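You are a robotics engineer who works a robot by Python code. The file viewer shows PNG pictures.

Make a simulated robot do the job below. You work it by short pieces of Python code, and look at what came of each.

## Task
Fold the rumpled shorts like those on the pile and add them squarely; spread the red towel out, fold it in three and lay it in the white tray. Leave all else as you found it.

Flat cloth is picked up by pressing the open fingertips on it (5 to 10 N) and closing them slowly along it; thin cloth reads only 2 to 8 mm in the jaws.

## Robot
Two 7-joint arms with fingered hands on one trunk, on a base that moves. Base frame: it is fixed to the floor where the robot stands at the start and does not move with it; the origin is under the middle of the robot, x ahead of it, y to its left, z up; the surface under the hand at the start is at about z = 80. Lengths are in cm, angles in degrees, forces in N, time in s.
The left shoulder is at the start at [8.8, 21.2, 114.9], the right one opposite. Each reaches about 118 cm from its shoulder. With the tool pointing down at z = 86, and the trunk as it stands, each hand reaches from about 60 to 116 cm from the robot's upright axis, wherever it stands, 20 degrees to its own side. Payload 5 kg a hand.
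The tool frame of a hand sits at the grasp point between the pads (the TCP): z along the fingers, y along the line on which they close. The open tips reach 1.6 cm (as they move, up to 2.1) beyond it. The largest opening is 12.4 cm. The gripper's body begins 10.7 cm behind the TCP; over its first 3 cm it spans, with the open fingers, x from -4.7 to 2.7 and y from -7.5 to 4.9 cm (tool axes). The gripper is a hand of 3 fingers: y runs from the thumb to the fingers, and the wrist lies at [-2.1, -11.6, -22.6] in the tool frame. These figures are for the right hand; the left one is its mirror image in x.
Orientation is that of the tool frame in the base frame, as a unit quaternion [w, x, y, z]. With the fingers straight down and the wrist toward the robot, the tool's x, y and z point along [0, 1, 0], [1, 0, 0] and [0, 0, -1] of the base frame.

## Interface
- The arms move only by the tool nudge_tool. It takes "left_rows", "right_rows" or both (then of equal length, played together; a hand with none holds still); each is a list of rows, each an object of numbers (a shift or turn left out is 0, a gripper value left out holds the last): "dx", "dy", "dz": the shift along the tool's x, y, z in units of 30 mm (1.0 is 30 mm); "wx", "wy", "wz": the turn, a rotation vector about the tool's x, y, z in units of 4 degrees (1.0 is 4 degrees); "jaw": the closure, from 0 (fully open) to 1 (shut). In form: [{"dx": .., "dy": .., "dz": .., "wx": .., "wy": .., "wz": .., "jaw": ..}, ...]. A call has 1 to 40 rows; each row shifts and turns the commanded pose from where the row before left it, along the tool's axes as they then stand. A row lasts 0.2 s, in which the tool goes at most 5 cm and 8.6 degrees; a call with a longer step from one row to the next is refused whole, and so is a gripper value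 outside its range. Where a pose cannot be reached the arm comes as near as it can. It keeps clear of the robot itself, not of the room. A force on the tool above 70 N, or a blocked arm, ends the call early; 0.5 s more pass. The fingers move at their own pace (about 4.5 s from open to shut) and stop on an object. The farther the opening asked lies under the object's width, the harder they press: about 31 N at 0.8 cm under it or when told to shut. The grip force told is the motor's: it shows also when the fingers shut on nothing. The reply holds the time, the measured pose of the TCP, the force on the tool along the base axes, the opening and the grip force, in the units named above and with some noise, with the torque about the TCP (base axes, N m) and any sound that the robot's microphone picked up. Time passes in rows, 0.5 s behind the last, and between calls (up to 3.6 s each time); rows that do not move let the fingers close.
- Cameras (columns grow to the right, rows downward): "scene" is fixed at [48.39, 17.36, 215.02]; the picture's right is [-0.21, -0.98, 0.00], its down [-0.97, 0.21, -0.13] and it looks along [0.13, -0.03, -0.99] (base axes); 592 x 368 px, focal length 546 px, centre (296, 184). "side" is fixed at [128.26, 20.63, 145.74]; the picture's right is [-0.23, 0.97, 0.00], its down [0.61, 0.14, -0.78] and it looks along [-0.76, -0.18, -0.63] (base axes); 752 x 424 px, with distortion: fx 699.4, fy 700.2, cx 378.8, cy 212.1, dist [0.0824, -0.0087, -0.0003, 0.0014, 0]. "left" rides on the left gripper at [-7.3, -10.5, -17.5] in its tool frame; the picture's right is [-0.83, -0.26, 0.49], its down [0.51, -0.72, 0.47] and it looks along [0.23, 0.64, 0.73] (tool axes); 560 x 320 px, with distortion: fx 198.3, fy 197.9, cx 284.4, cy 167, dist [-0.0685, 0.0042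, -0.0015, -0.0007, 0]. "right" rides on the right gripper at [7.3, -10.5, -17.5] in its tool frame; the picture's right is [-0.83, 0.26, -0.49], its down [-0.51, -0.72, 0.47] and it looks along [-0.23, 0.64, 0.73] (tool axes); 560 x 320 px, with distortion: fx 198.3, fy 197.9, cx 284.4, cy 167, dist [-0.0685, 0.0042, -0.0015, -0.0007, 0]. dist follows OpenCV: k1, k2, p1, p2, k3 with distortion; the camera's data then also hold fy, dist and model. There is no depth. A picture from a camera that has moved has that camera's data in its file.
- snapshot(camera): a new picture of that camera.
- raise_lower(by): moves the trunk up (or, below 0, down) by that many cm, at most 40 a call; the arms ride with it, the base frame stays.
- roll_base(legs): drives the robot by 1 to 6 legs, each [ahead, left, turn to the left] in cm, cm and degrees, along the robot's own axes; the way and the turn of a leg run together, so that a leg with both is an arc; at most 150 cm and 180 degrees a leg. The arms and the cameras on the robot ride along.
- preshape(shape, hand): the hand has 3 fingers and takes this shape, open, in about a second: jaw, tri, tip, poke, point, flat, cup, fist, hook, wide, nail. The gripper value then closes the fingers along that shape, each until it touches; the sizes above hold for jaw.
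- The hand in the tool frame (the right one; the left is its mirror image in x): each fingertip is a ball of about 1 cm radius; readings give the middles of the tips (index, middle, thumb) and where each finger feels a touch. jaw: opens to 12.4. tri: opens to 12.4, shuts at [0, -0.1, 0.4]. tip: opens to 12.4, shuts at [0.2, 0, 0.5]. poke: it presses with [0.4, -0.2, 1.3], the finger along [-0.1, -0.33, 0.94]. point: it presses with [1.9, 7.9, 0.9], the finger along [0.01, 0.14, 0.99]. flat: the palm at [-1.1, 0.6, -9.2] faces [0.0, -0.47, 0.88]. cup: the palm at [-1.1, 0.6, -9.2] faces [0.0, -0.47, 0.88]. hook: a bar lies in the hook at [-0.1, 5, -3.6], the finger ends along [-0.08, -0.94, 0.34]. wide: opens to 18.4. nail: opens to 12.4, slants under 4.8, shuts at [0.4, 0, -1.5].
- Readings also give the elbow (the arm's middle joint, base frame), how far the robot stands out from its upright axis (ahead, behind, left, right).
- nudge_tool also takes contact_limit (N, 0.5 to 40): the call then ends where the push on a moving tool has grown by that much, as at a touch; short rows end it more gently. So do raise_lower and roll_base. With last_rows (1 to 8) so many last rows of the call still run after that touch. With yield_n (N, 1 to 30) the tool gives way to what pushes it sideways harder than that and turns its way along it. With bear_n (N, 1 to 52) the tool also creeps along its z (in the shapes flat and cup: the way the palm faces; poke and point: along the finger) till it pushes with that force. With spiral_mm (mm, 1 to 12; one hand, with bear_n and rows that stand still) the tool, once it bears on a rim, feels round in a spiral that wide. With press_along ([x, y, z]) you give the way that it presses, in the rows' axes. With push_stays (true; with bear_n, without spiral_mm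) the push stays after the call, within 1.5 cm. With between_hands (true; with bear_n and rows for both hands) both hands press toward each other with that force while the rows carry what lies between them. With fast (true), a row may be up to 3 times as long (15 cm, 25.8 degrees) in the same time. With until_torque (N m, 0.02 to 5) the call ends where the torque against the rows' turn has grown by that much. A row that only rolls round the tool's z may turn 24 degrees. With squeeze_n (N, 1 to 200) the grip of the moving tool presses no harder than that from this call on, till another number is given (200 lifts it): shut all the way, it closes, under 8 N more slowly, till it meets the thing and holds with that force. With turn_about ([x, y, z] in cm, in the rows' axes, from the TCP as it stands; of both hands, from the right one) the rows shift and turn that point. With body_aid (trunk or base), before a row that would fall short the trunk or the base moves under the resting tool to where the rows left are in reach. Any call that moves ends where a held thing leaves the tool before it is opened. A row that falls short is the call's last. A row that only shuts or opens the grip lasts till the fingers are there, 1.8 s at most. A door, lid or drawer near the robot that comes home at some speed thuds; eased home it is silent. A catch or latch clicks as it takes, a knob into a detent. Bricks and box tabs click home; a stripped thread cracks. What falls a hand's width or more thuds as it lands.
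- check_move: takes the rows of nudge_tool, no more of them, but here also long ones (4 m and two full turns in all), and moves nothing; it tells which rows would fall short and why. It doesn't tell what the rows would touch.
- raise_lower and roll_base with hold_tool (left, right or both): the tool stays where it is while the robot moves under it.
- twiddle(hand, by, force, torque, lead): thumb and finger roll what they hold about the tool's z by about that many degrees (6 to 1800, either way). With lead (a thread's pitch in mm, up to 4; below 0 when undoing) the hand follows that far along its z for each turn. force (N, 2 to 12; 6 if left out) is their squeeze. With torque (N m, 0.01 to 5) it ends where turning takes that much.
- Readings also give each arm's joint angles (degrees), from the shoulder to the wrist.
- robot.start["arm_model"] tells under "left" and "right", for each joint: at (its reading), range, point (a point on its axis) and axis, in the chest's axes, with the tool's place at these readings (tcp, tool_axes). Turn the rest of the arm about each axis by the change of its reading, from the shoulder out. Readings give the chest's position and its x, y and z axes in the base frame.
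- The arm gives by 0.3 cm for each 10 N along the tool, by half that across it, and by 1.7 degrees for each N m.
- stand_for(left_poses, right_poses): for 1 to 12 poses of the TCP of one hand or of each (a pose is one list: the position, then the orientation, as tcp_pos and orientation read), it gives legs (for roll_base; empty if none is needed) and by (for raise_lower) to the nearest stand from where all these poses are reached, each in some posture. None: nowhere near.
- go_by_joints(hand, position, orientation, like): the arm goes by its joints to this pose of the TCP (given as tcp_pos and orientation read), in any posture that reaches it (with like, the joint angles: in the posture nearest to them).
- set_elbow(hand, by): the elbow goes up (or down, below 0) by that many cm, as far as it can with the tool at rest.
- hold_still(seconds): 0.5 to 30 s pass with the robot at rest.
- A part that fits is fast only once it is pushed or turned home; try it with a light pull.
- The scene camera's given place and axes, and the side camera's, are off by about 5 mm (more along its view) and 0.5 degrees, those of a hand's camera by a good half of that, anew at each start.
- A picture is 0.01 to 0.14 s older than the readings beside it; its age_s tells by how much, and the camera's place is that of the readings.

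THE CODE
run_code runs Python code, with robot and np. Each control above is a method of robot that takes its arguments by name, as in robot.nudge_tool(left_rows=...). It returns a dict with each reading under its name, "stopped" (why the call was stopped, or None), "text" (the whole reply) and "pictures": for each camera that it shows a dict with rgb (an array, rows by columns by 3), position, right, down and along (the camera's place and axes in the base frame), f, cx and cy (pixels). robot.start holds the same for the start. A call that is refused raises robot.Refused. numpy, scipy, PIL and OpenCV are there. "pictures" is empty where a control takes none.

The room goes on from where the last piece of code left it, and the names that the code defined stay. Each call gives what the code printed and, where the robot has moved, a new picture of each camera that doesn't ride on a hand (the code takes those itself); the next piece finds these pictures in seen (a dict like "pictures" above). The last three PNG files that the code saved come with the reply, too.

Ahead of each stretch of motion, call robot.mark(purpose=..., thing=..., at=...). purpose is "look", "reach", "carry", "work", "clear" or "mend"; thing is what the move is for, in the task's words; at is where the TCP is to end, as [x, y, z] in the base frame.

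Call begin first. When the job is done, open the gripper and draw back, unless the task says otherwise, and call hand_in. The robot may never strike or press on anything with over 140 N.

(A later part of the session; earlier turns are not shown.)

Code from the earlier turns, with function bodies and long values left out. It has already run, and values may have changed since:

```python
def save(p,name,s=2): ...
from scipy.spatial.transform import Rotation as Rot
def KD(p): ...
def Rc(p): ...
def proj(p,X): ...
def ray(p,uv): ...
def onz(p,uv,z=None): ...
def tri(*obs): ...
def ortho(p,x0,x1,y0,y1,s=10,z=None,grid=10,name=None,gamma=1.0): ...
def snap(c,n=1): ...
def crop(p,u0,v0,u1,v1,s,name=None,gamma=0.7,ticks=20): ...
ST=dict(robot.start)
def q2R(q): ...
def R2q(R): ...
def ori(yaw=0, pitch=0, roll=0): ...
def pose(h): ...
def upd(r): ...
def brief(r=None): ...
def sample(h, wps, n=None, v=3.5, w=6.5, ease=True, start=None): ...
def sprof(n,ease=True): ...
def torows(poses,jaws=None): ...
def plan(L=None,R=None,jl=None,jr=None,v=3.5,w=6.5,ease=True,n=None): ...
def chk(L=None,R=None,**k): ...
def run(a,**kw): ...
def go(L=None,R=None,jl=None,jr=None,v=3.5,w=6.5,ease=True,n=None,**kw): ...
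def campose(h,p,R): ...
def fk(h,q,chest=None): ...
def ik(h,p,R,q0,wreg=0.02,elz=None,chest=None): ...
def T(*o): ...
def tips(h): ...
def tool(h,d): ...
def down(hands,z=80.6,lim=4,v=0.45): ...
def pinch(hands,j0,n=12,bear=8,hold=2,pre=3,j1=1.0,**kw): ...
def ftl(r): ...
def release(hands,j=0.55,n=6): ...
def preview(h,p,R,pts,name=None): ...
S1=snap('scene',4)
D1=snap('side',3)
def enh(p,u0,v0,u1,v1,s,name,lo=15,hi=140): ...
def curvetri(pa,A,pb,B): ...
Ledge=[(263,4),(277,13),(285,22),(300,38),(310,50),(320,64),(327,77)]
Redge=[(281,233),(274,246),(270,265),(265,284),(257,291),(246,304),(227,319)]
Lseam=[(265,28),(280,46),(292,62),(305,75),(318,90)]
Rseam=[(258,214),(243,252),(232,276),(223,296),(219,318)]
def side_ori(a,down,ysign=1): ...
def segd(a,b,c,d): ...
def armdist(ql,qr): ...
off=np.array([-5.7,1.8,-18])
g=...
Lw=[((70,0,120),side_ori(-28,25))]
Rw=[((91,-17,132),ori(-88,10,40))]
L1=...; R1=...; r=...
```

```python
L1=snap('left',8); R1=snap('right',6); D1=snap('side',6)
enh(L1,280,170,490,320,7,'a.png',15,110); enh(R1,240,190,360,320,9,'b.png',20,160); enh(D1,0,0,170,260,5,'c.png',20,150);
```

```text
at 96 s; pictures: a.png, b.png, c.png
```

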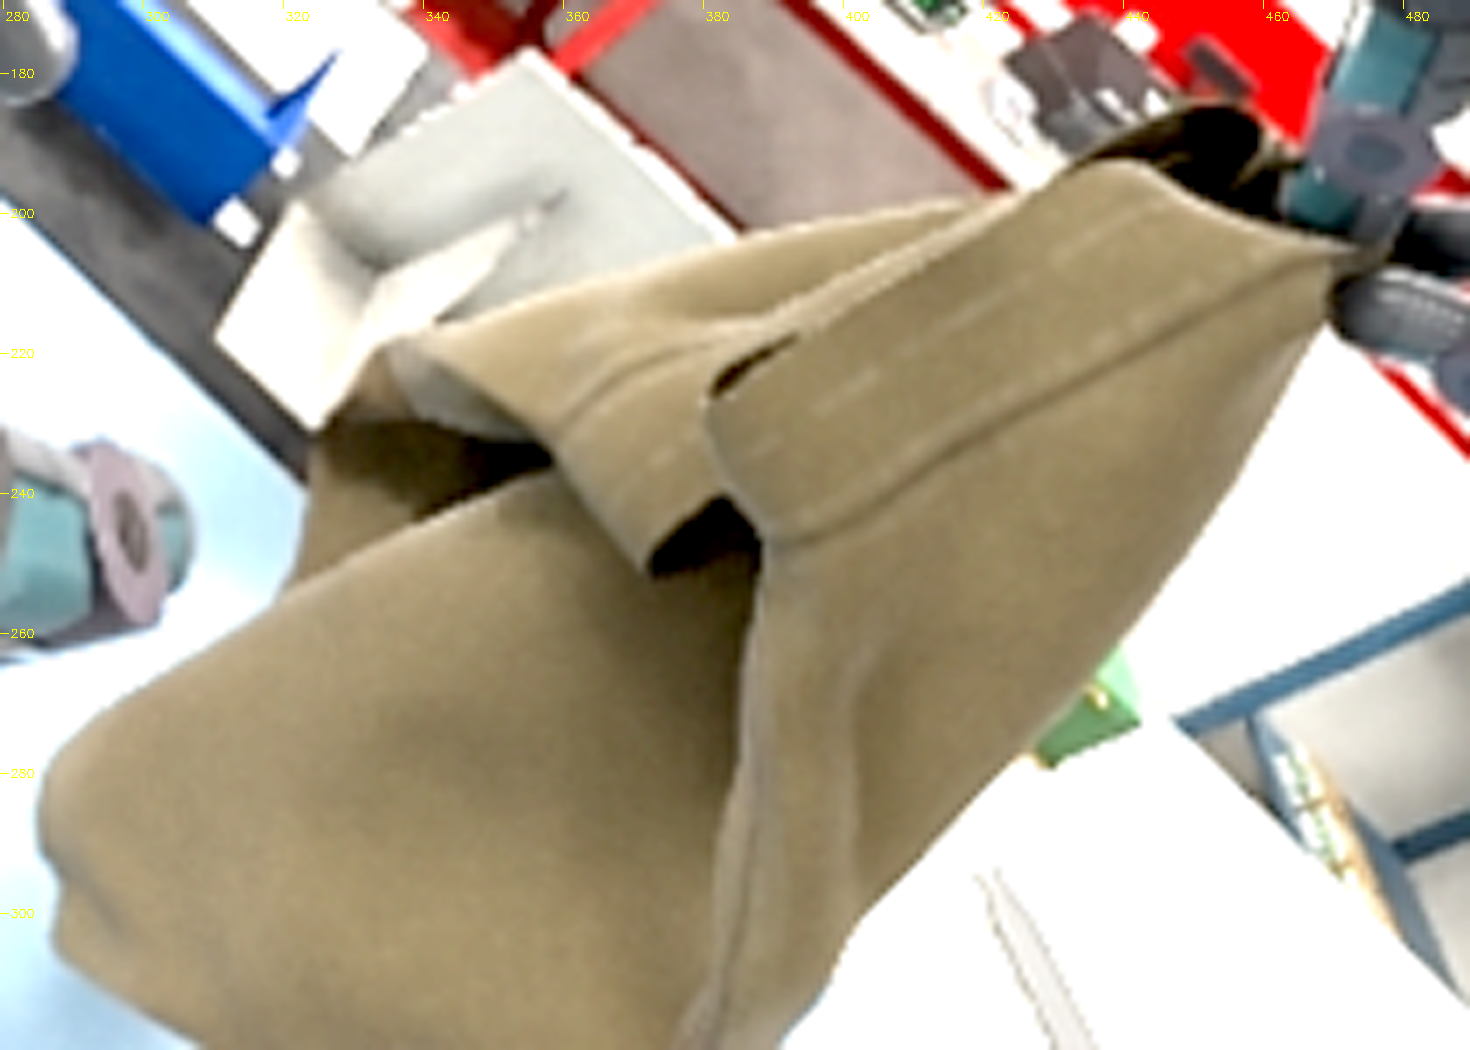

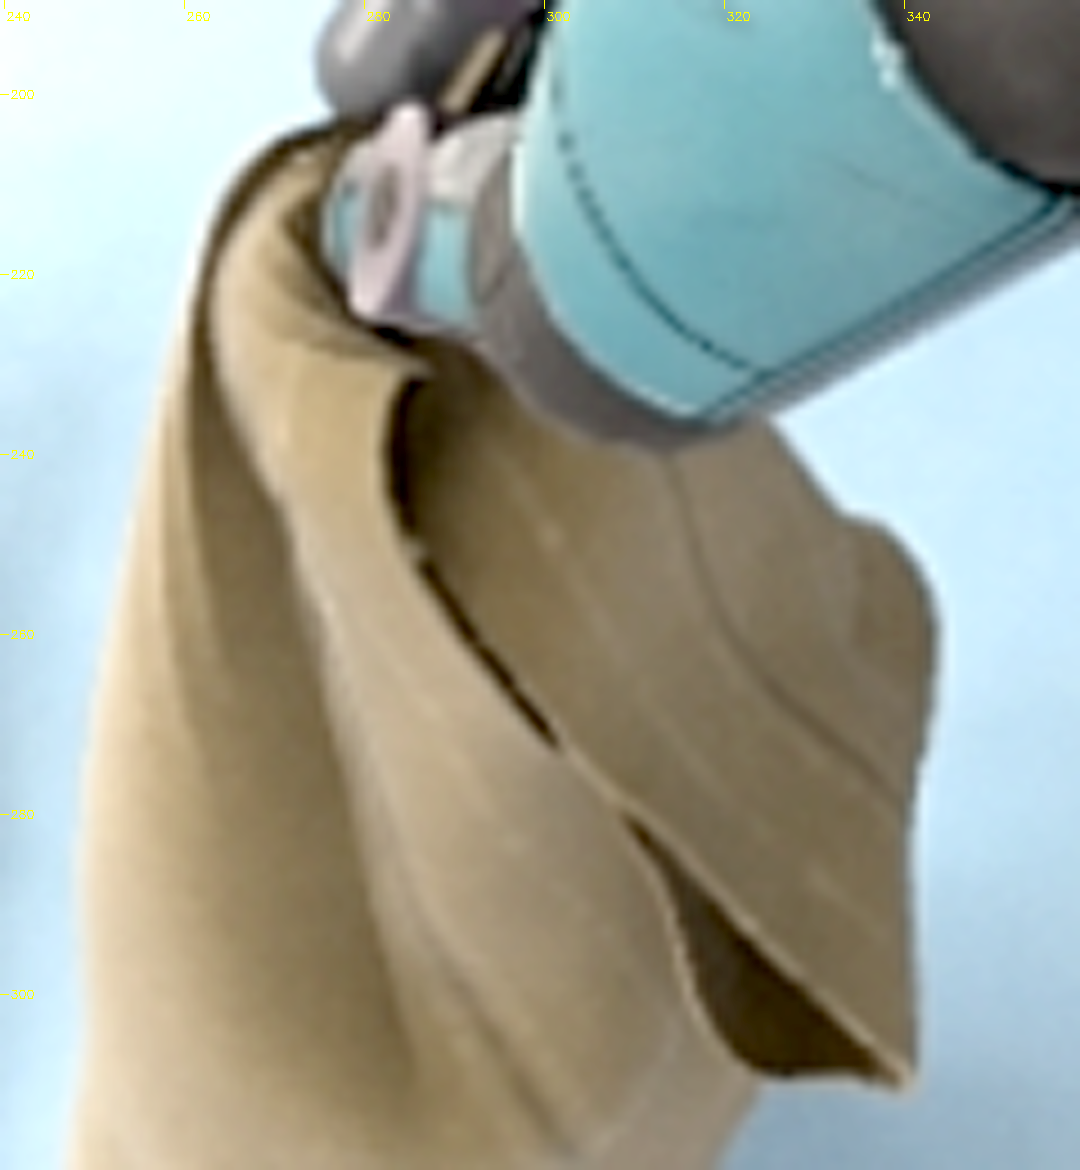

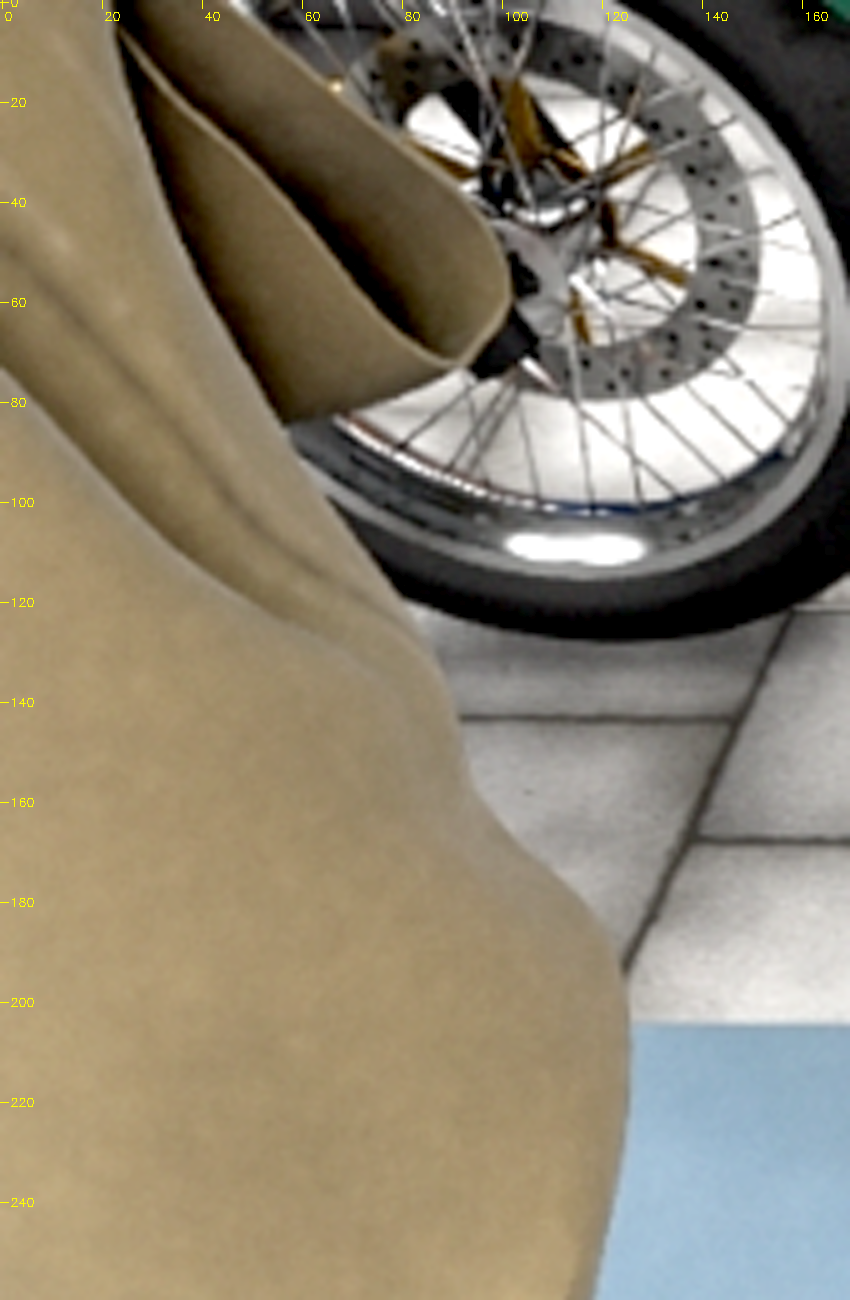

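```python
print('WAfold',T((L1,(380.5,227)),(R1,(340.5,309))),T((L1,(380.5,227)),(D1,(98,56))),T((R1,(340.5,309)),(D1,(98,56))))
print('WA seam end',T((L1,(390,247)),(R1,(340,281))))
print('seam B')
curvetri(L1,[(360,229),(366,224),(372,220),(379,218)],D1,[(0,48),(20,72),(40,96),(60,112),(78,123),(86,130)])
curvetri(L1,[(360,229),(366,224),(372,220),(379,218)],R1,[(273,252),(278,272),(286,292),(295,306),(302,316),(304,319)])
print('edge B')
curvetri(R1,[(285,251),(293,262),(302,273),(311,285),(316,300),(323,309)],L1,[(440,190),(420,200),(400,212),(388,219),(384,230),(383,241),(373,252)])
for t in range(36,50,2):
    X=L1['position']+t*ray(L1,(373,252)); print(t,X.round(1),round(np.linalg.norm(X-pose('right')[0]),1),proj(R1,X).round(0),proj(D1,X).round(0))
for t in range(36,50,2):
    X=L1['position']+t*ray(L1,(358,233)); print(t,X.round(1),round(np.linalg.norm(X-pose('right')[0]),1),proj(R1,X).round(0),proj(D1,X).round(0))
print(L1['position'])
```

```text
WAfold (array([ 84.7, -10.8, 120.6]), array([0.61, 0.61])) (array([ 85.2, -10.7, 120.7]), array([0.59, 0.59])) (array([ 84.7, -11.5, 120.8]), array([0.08, 0.08]))
WA seam end (array([ 84.8, -14.3, 119.6]), array([0.83, 0.83]))
seam B
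(360, 229) [ 88.8 -10.3 116.1] 1.13
(366, 224) [ 89.7 -10.  117. ] 0.69
(372, 220) [ 90.4  -9.8 117.8] 0.23
(379, 218) [ 90.9 -10.1 118.7] 0.0
(360, 229) [ 89.3 -10.2 115.2] 0.63
(366, 224) [ 89.2 -10.  116.9] 0.53
(372, 220) [ 89.   -9.8 118.3] 0.38
(379, 218) [ 88.9  -9.9 119.6] 0.07
edge B
(285, 251) [ 90.7 -12.6 129.8] 0.65
(293, 262) [ 89.7 -12.  129.7] 0.28
(302, 273) [ 88.7 -11.4 129.5] 0.0
(311, 285) [ 87.8 -11.  128.1] 0.0
(316, 300) [ 87.4 -10.6 125.2] 0.0
(323, 309) [ 86.6 -10.4 123.4] 0.0
36 [ 84.  -12.6 117. ] 17.3 [[344. 308.]] [[103.  94.]]
38 [ 85.7 -13.1 116. ] 17.4 [[331. 304.]] [[ 89. 114.]]
40 [ 87.3 -13.6 115.1] 17.8 [[320. 301.]] [[ 75. 134.]]
42 [ 89.  -14.1 114.1] 18.3 [[309. 297.]] [[ 60. 155.]]
44 [ 90.7 -14.7 113.2] 19.1 [[300. 294.]] [[ 45. 176.]]
46 [ 92.4 -15.2 112.2] 20.0 [[291. 291.]] [[ 29. 198.]]
48 [ 94.1 -15.7 111.3] 21.1 [[282. 288.]] [[ 13. 220.]]
36 [ 84.7  -9.1 116.7] 18.4 [[337. 338.]] [[140. 106.]]
38 [ 86.4  -9.4 115.8] 18.6 [[324. 334.]] [[128. 127.]]
40 [ 88.2  -9.8 114.8] 19.0 [[311. 330.]] [[116. 149.]]
42 [ 89.9 -10.1 113.9] 19.6 [[300. 327.]] [[103. 171.]]
44 [ 91.6 -10.4 112.9] 20.3 [[289. 323.]] [[ 91. 193.]]
46 [ 93.3 -10.7 112. ] 21.3 [[279. 320.]] [[ 77. 217.]]
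48 [ 95.1 -11.  111. ] 22.3 [[270. 317.]] [[ 64. 240.]]
[ 53.62  -3.29 133.94]
at 96 s; pictures: none, as the robot has not moved
```

```python
Lw=[((72,-2,124),side_ori(-42,25))]; Rw=[((91,-17,132),ori(-45,20,0))]
r=chk(Lw,Rw,v=2,w=5)
if 'every row' in r['text']:
    robot.mark(purpose='reach',thing='rumpled shorts, hanging waist corner',at=[72,-2,124])
    r=go(Lw,Rw,jl=0.42,v=2,w=5); ftl(r)
    L1=snap('left',6); R1=snap('right',4); D1=snap('side',3); save(L1,'a.png',3); enh(R1,200,190,360,320,7,'b.png',20,160); enh(L1,280,150,490,320,7,'c.png',15,110)
```

```text
every row is in reach
left fingertips at the last pose, as now bent (base frame): [[75.2, 0.4, 124.6], [74.4, 1.1, 122.3], [69.4, -5.4, 123.9]]
right fingertips at the last pose, as now bent (base frame): [[92.3, -17.5, 132.0], [90.8, -19.1, 132.0], [90.4, -16.8, 131.6]]
t 98.6 stopped: None
  left [71.95, -2.04, 124.03] z [ 0.67 -0.61 -0.43] y [ 0.67  0.74 -0.  ] F [-0.9, 0.3, 0.7] w 6.97 g 0.0 J [128.4, 35.8, -71.3, 128.7, 36.2, -98.0, 152.2] el [49.3, 46.39, 119.99]
  right [91.01, -16.92, 131.94] z [ 0.24 -0.24 -0.94] y [ 0.66 -0.67  0.34] F [0.1, 0.5, -2.9] w 0.5 g 31.1 J [156.0, 23.5, -100.5, 75.1, -119.9, 101.4, -95.6] el [47.11, -37.01, 139.2]
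['left_fingertips: [[-0.88, 4.5, 0.5], [1.66, 4.48, 0.44], [0.02, -4.55, 0.35]]', 'right_fingertips: [[0.58, 1.26, 0.49], [-1.66, 1.26, 0.41], [-0.22, -0.58, 0.19]]']
at 100 s; pictures: scene, side, a.png, b.png, c.png
```

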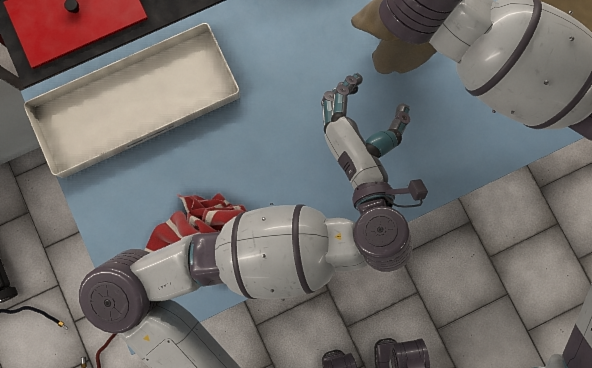

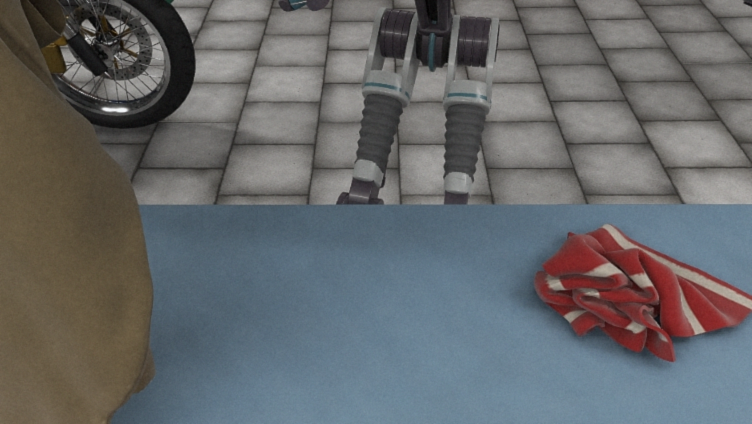

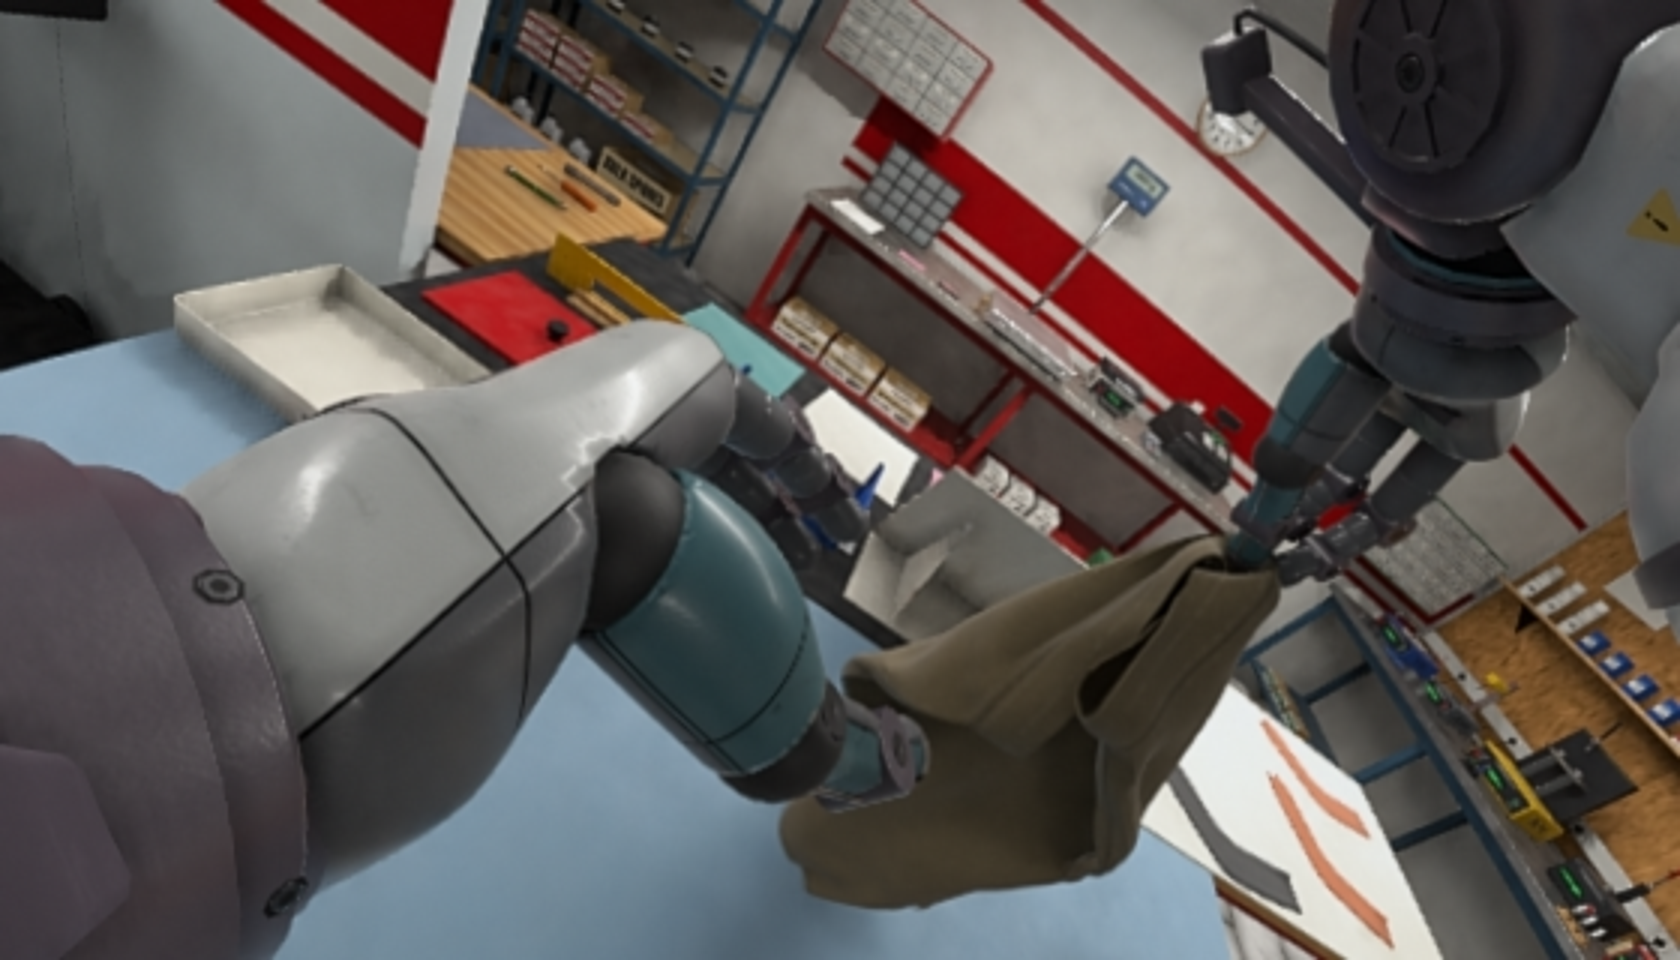

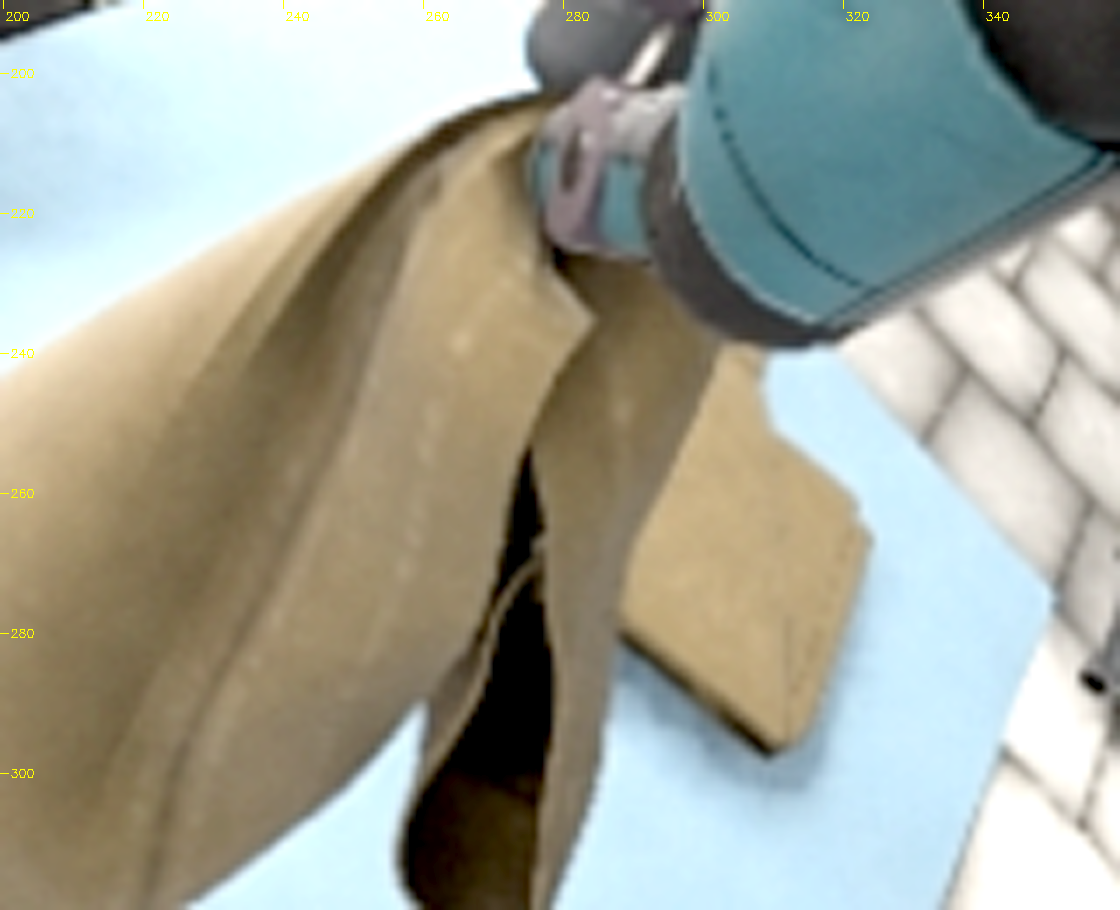

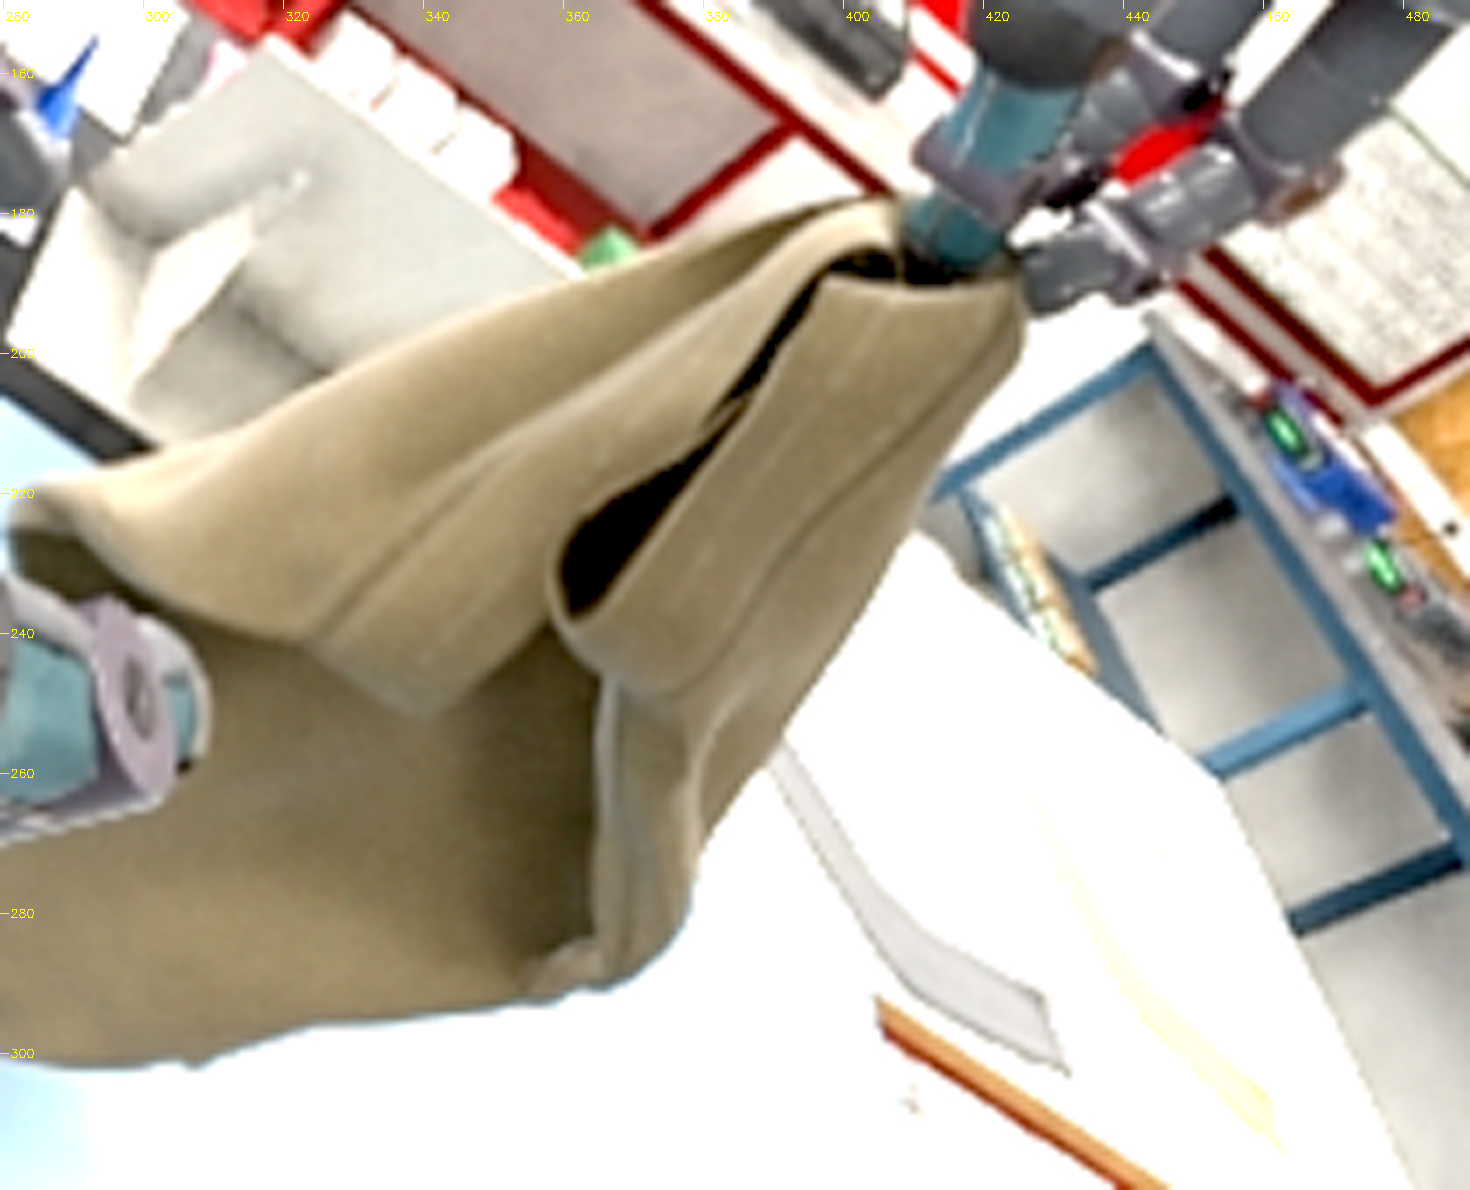

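```python
print('outer'); curvetri(R1,[(275,254),(277,270),(278,285),(278,300),(276,319)],L1,[(397,189),(390,200),(384,210),(372,227),(364,236),(361,238)])
print('inner'); curvetri(R1,[(276,270),(269,282),(263,294),(258,303),(257,312),(259,319)],L1,[(386,206),(378,212),(370,217),(362,223),(358.5,230),(359,237)])
print('WB'); curvetri(R1,[(270,275),(260,290),(245,304),(227,319)],L1,[(392,192),(378,212),(360,235),(350,244),(340,252)])
for t in range(32,42,2):
    for uv in [(361,238),(374,249),(340,252)]:
        X=L1['position']+t*ray(L1,uv); print(t,uv,X.round(1),round(np.linalg.norm(X-pose('right')[0]),1),proj(R1,X).round(0),proj(D1,X).round(0))
```

```text
outer
(275, 254) [ 87.7 -14.  129.6] 0.3
(277, 270) [ 86.3 -13.3 129.8] 0.1
(278, 285) [ 85.2 -13.  129.4] 0.0
(278, 300) [ 84.2 -13.2 128.2] 0.0
(276, 319) [ 82.9 -13.6 126. ] 0.0
inner
(276, 270) [ 86.6 -15.  126.8] 0.65
(269, 282) [ 86.  -14.3 126.7] 0.08
(263, 294) [ 85.4 -14.  125.5] 0.0
(258, 303) [ 84.9 -13.8 124.3] 0.0
(257, 312) [ 84.3 -13.5 123.9] 0.0
(259, 319) [ 83.6 -13.2 124.1] 0.0
WB
(270, 275) [ 86.3 -13.1 128.9] 0.03
(260, 290) [ 85.9 -14.2 125. ] 0.0
(245, 304) [ 85.7 -15.8 118.4] 0.0
(227, 319) [ 85.3 -15.7 113.9] 0.55
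32 (361, 238) [ 80.5 -13.7 122.6] 14.5 [[271. 351.]] [[95.  9.]]
32 (374, 249) [ 79.8 -15.7 123.1] 14.3 [[290. 344.]] [[75. -5.]]
32 (340, 252) [ 78.7 -12.9 119.5] 18.0 [[259. 379.]] [[125.  37.]]
34 (361, 238) [ 82.1 -14.4 121.6] 13.9 [[264. 333.]] [[79. 27.]]
34 (374, 249) [ 81.3 -16.6 122.2] 13.8 [[283. 327.]] [[58. 13.]]
34 (340, 252) [ 80.1 -13.6 118.3] 17.8 [[252. 362.]] [[112.  56.]]
36 (361, 238) [ 83.6 -15.2 120.6] 13.6 [[257. 318.]] [[63. 46.]]
36 (374, 249) [ 82.8 -17.5 121.3] 13.5 [[277. 312.]] [[40. 31.]]
36 (340, 252) [ 81.6 -14.3 117.1] 17.7 [[246. 346.]] [[99. 76.]]
38 (361, 238) [ 85.2 -16.  119.6] 13.6 [[252. 304.]] [[46. 65.]]
38 (374, 249) [ 84.3 -18.4 120.3] 13.5 [[272. 299.]] [[21. 49.]]
38 (340, 252) [ 83.  -15.1 116. ] 17.9 [[241. 333.]] [[85. 96.]]
40 (361, 238) [ 86.8 -16.8 118.7] 13.9 [[248. 292.]] [[28. 85.]]
40 (374, 249) [ 85.9 -19.3 119.4] 13.8 [[267. 288.]] [[ 3. 67.]]
40 (340, 252) [ 84.5 -15.8 114.8] 18.4 [[237. 321.]] [[ 71. 116.]]
at 100 s; pictures: none, as the robot has not moved
```

```python
RG=side_ori(-68,18); G=np.array([81.3,-17.0,122.9]); pre=G-6.5*RG[:,2]
print(pre); r=chk(L=[(pre,RG),(G,RG)])
if 'every row' in r['text']:
    robot.mark(purpose='reach',thing='rumpled shorts, hanging waist corner',at=G.tolist())
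    r=go(L=[(pre,RG)],jl=0.58,v=2,w=4.5); ftl(r); print(tips('left'))
    L1=snap('left',6); R1=snap('right',4); D1=snap('side',3); enh(D1,0,0,300,200,4,'a.png',10,170); enh(R1,160,190,360,320,7,'b.png',20,170); enh(L1,220,120,450,320,6,'c.png',15,130)
```

```text
[ 78.98423173 -11.2682724  124.90861046]
every row is in reach
left fingertips at the last pose, as now bent (base frame): [[85.8, -15.9, 123.6], [85.5, -15.2, 121.2], [77.2, -18.9, 122.8]]
t 102.3 stopped: None
  left [78.96, -11.22, 124.88] z [ 0.36 -0.88 -0.31] y [0.93 0.38 0.  ] F [-0.9, 1.2, 1.3] w 5.09 g 0.0 J [122.3, 34.8, -69.9, 114.9, 36.6, -60.4, 138.3] el [49.99, 45.69, 115.6]
  right [91.02, -16.95, 131.92] z [ 0.24 -0.24 -0.94] y [ 0.66 -0.67  0.34] F [0.0, -0.2, -2.1] w 0.5 g 31.0 J [156.1, 23.5, -100.4, 75.0, -119.9, 101.4, -95.6] el [47.1, -36.99, 139.12]
['left_fingertips: [[-0.95, 3.47, 0.48], [1.6, 3.61, 0.49], [-0.06, -3.73, 0.32]]', 'right_fingertips: [[0.58, 1.26, 0.49], [-1.66, 1.26, 0.41], [-0.22, -0.58, 0.19]]']
[[ 82.5 -10.6 125.6]
 [ 82.3  -9.8 123.2]
 [ 75.6 -12.9 124.8]]
at 102 s; pictures: scene, side, a.png, b.png, c.png
```

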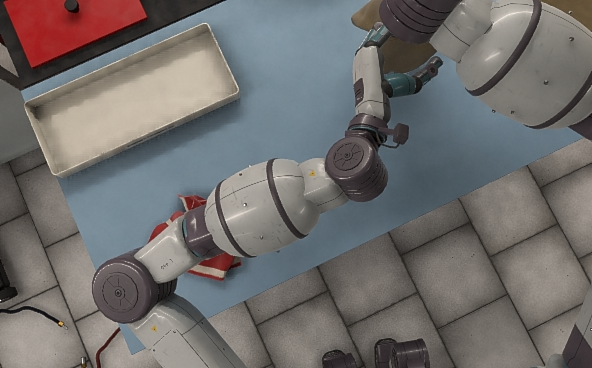

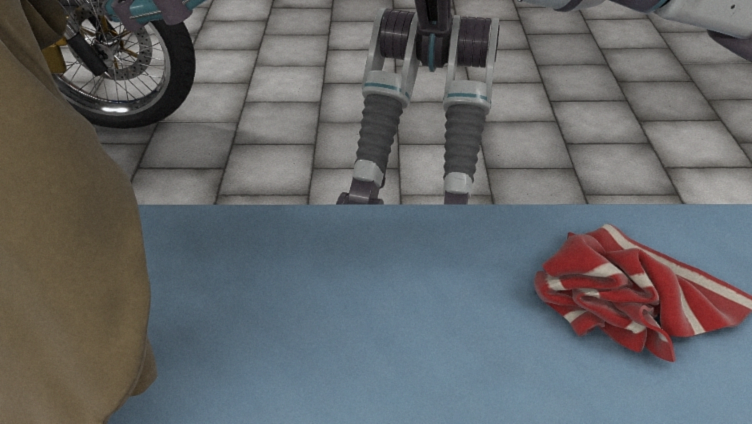

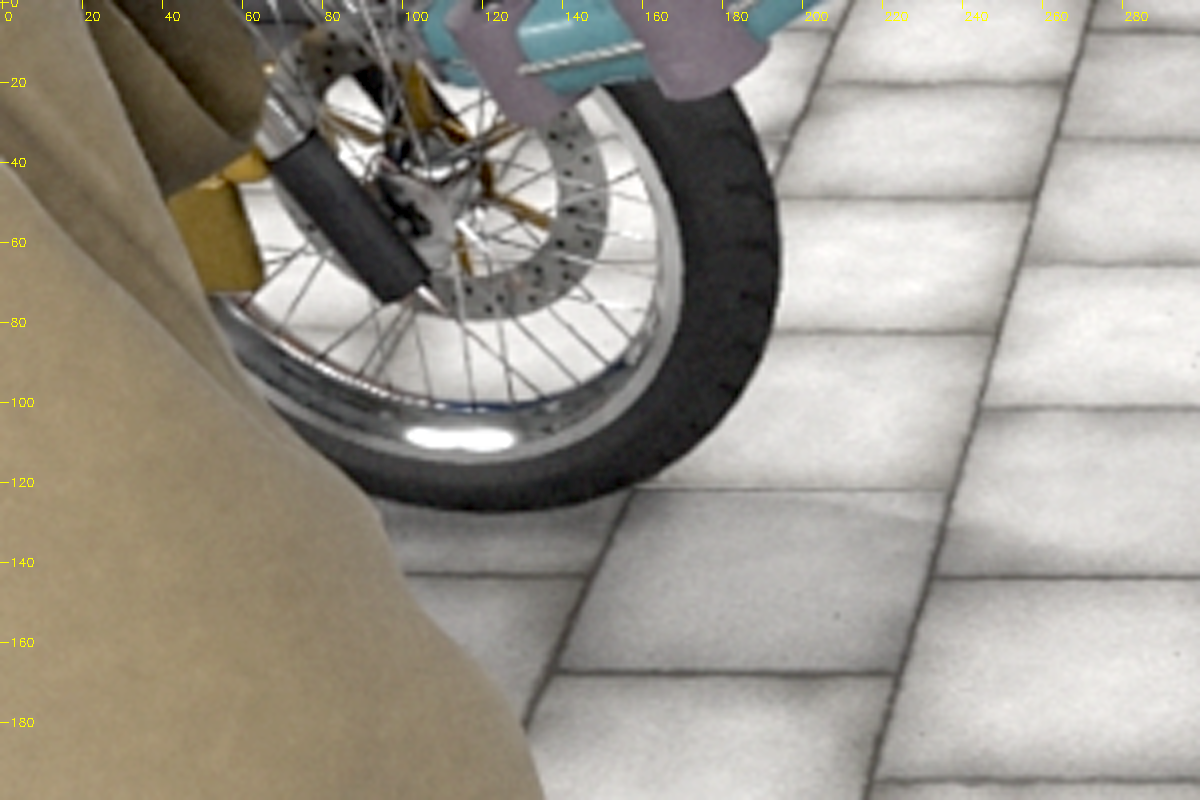

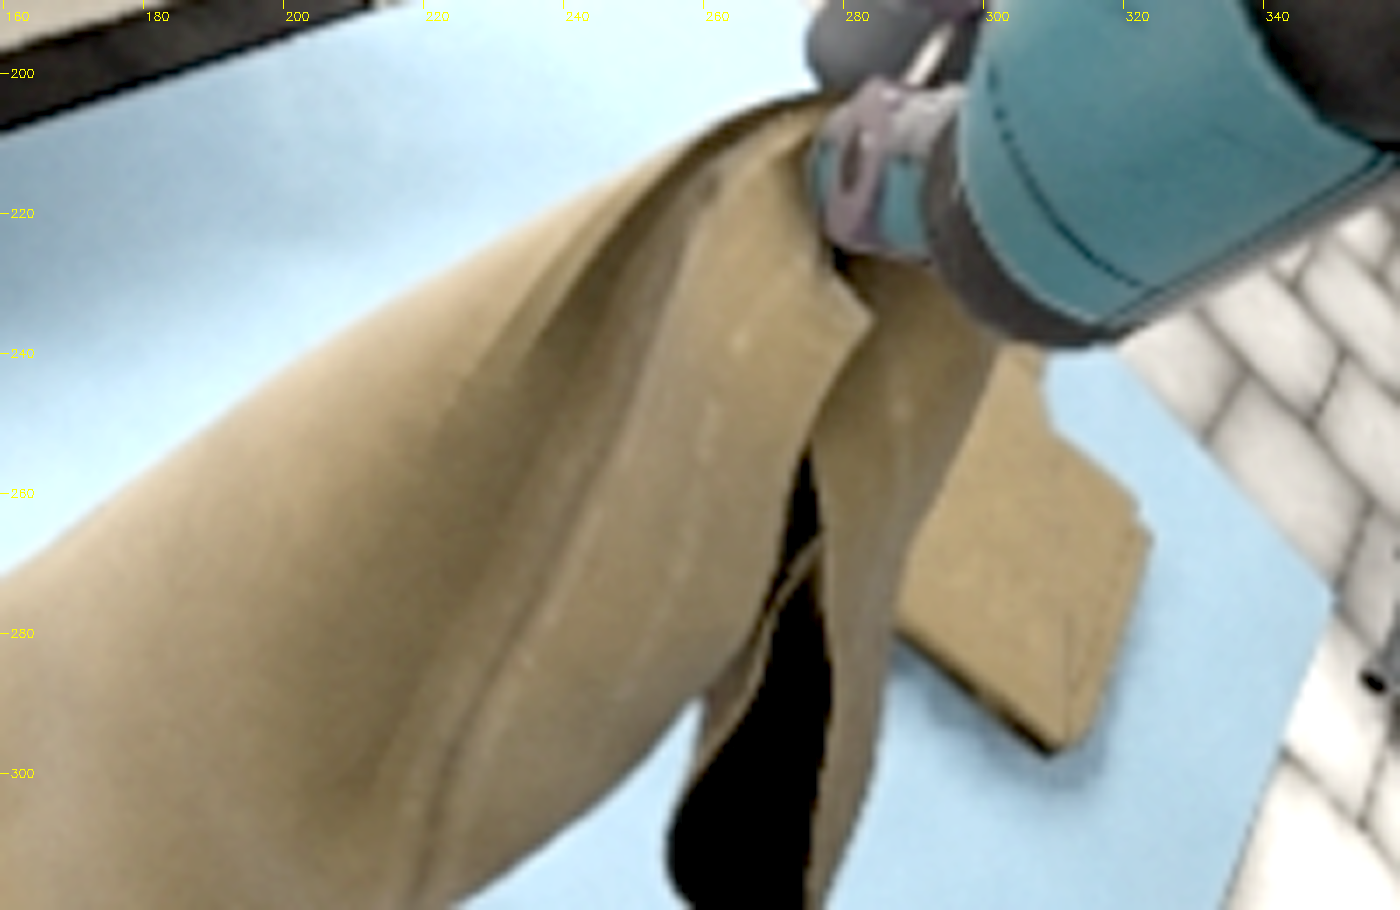

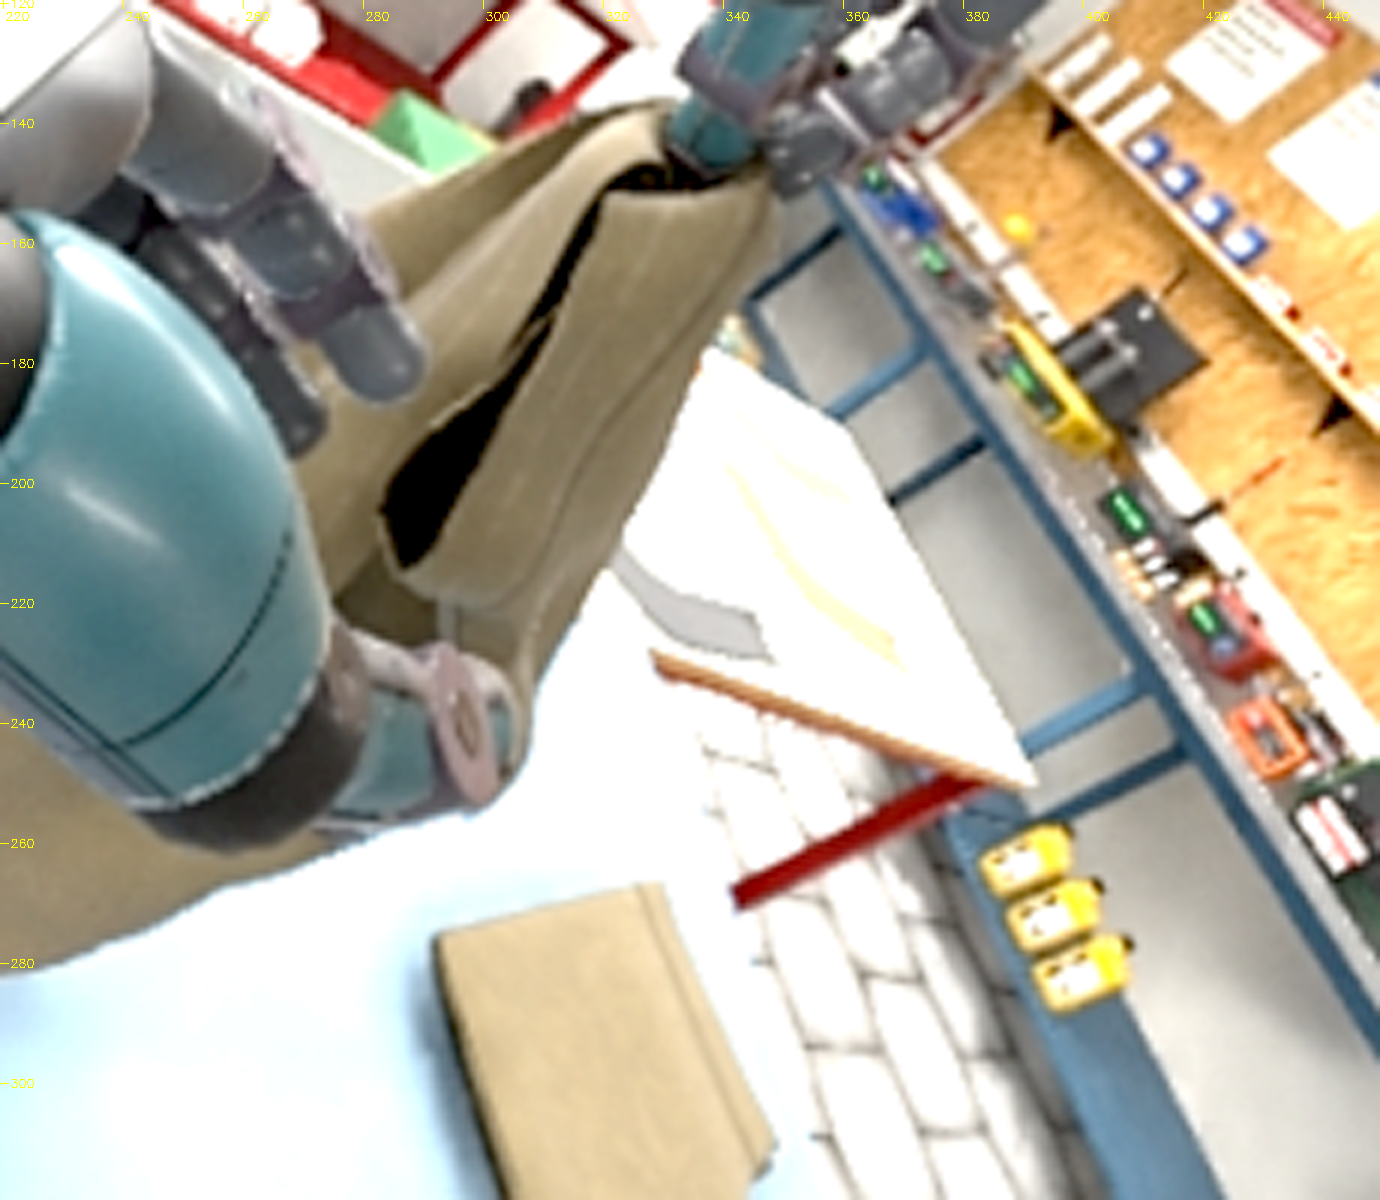

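```python
print('tip',T((L1,(286,215)),(D1,(65,25))),T((L1,(282,205)),(D1,(58,37))))
print('outer'); curvetri(R1,[(277,270),(278,285),(278,300),(276,319)],L1,[(320,152),(312,172),(302,190),(294,203),(287,214)])
print('inner'); curvetri(R1,[(269,282),(263,294),(258,303),(256,312),(259,319)],L1,[(311,172),(300,183),(292,190),(284,199),(282,206),(284,213)])
print('inner side'); curvetri(D1,[(30,2),(40,15),(50,28),(58,37),(64,30),(65,20),(58,3)],L1,[(311,172),(300,183),(292,190),(284,199),(282,206),(284,213),(287,214),(294,203),(302,190)])
print('sideedge'); curvetri(D1,[(50,42),(42,48)],L1,[(286,215),(292,219),(300,221)])
```

```text
tip (array([ 82.5, -15. , 121.5]), array([0.47, 0.47])) (array([ 84.2, -14.4, 121.3]), array([0.55, 0.55]))
outer
(277, 270) [ 86.3 -13.1 130. ] 0.11
(278, 285) [ 85.2 -12.7 129.7] 0.0
(278, 300) [ 84.2 -13.1 128.3] 0.0
(276, 319) [ 82.9 -13.3 126.5] 0.0
inner
(269, 282) [ 86.  -14.2 127. ] 0.01
(263, 294) [ 85.4 -14.  125.5] 0.0
(258, 303) [ 84.9 -13.8 124.3] 0.0
(256, 312) [ 84.3 -13.4 123.8] 0.0
(259, 319) [ 83.7 -13.  124.3] 0.0
inner side
(30, 2) [ 86.4 -14.5 125.3] 0.0
(40, 15) [ 85.1 -15.1 123.8] 0.0
(50, 28) [ 85.6 -14.2 123.1] 0.0
(58, 37) [ 83.8 -15.2 121.5] 0.0
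(64, 30) [ 83.3 -14.9 121.9] 0.0
(65, 20) [ 83.2 -14.6 122.6] 0.0
(58, 3) [ 84.7 -13.6 124.7] 0.0
sideedge
(50, 42) [ 83.1 -16.6 120.6] 0.0
(42, 48) [ 83.6 -17.1 120.2] 0.0
at 102 s; pictures: none, as the robot has not moved
```

```python
G=np.array([82.2,-17.6,121.8])
r=go(L=[(G-5*RG[:,2],RG),(G,RG)],v=1.0); print(tips('left'))
L1=snap('left',4); R1=snap('right',3); D1=snap('side',3); enh(D1,0,0,300,200,4,'a.png',10,170); enh(R1,160,190,360,320,7,'b.png',20,170); enh(L1,220,100,420,300,6,'c.png',15,130);
```

```text
t 104.8 stopped: None
  left [82.23, -17.61, 121.76] z [ 0.35 -0.88 -0.31] y [ 0.93  0.37 -0.  ] F [-0.9, 1.4, 1.2] w 5.09 g 0.0 J [120.1, 26.8, -71.7, 107.7, 31.5, -59.5, 139.0] el [53.0, 39.71, 113.8]
  right [91.02, -16.94, 131.94] z [ 0.24 -0.24 -0.94] y [ 0.66 -0.67  0.34] F [-0.2, 0.0, -2.2] w 0.5 g 30.4 J [156.1, 23.5, -100.4, 75.0, -119.9, 101.4, -95.6] el [47.1, -36.99, 139.12]
[[ 85.7 -17.  122.5]
 [ 85.6 -16.2 120.1]
 [ 78.9 -19.3 121.7]]
at 105 s; pictures: scene, side, a.png, b.png, c.png
```

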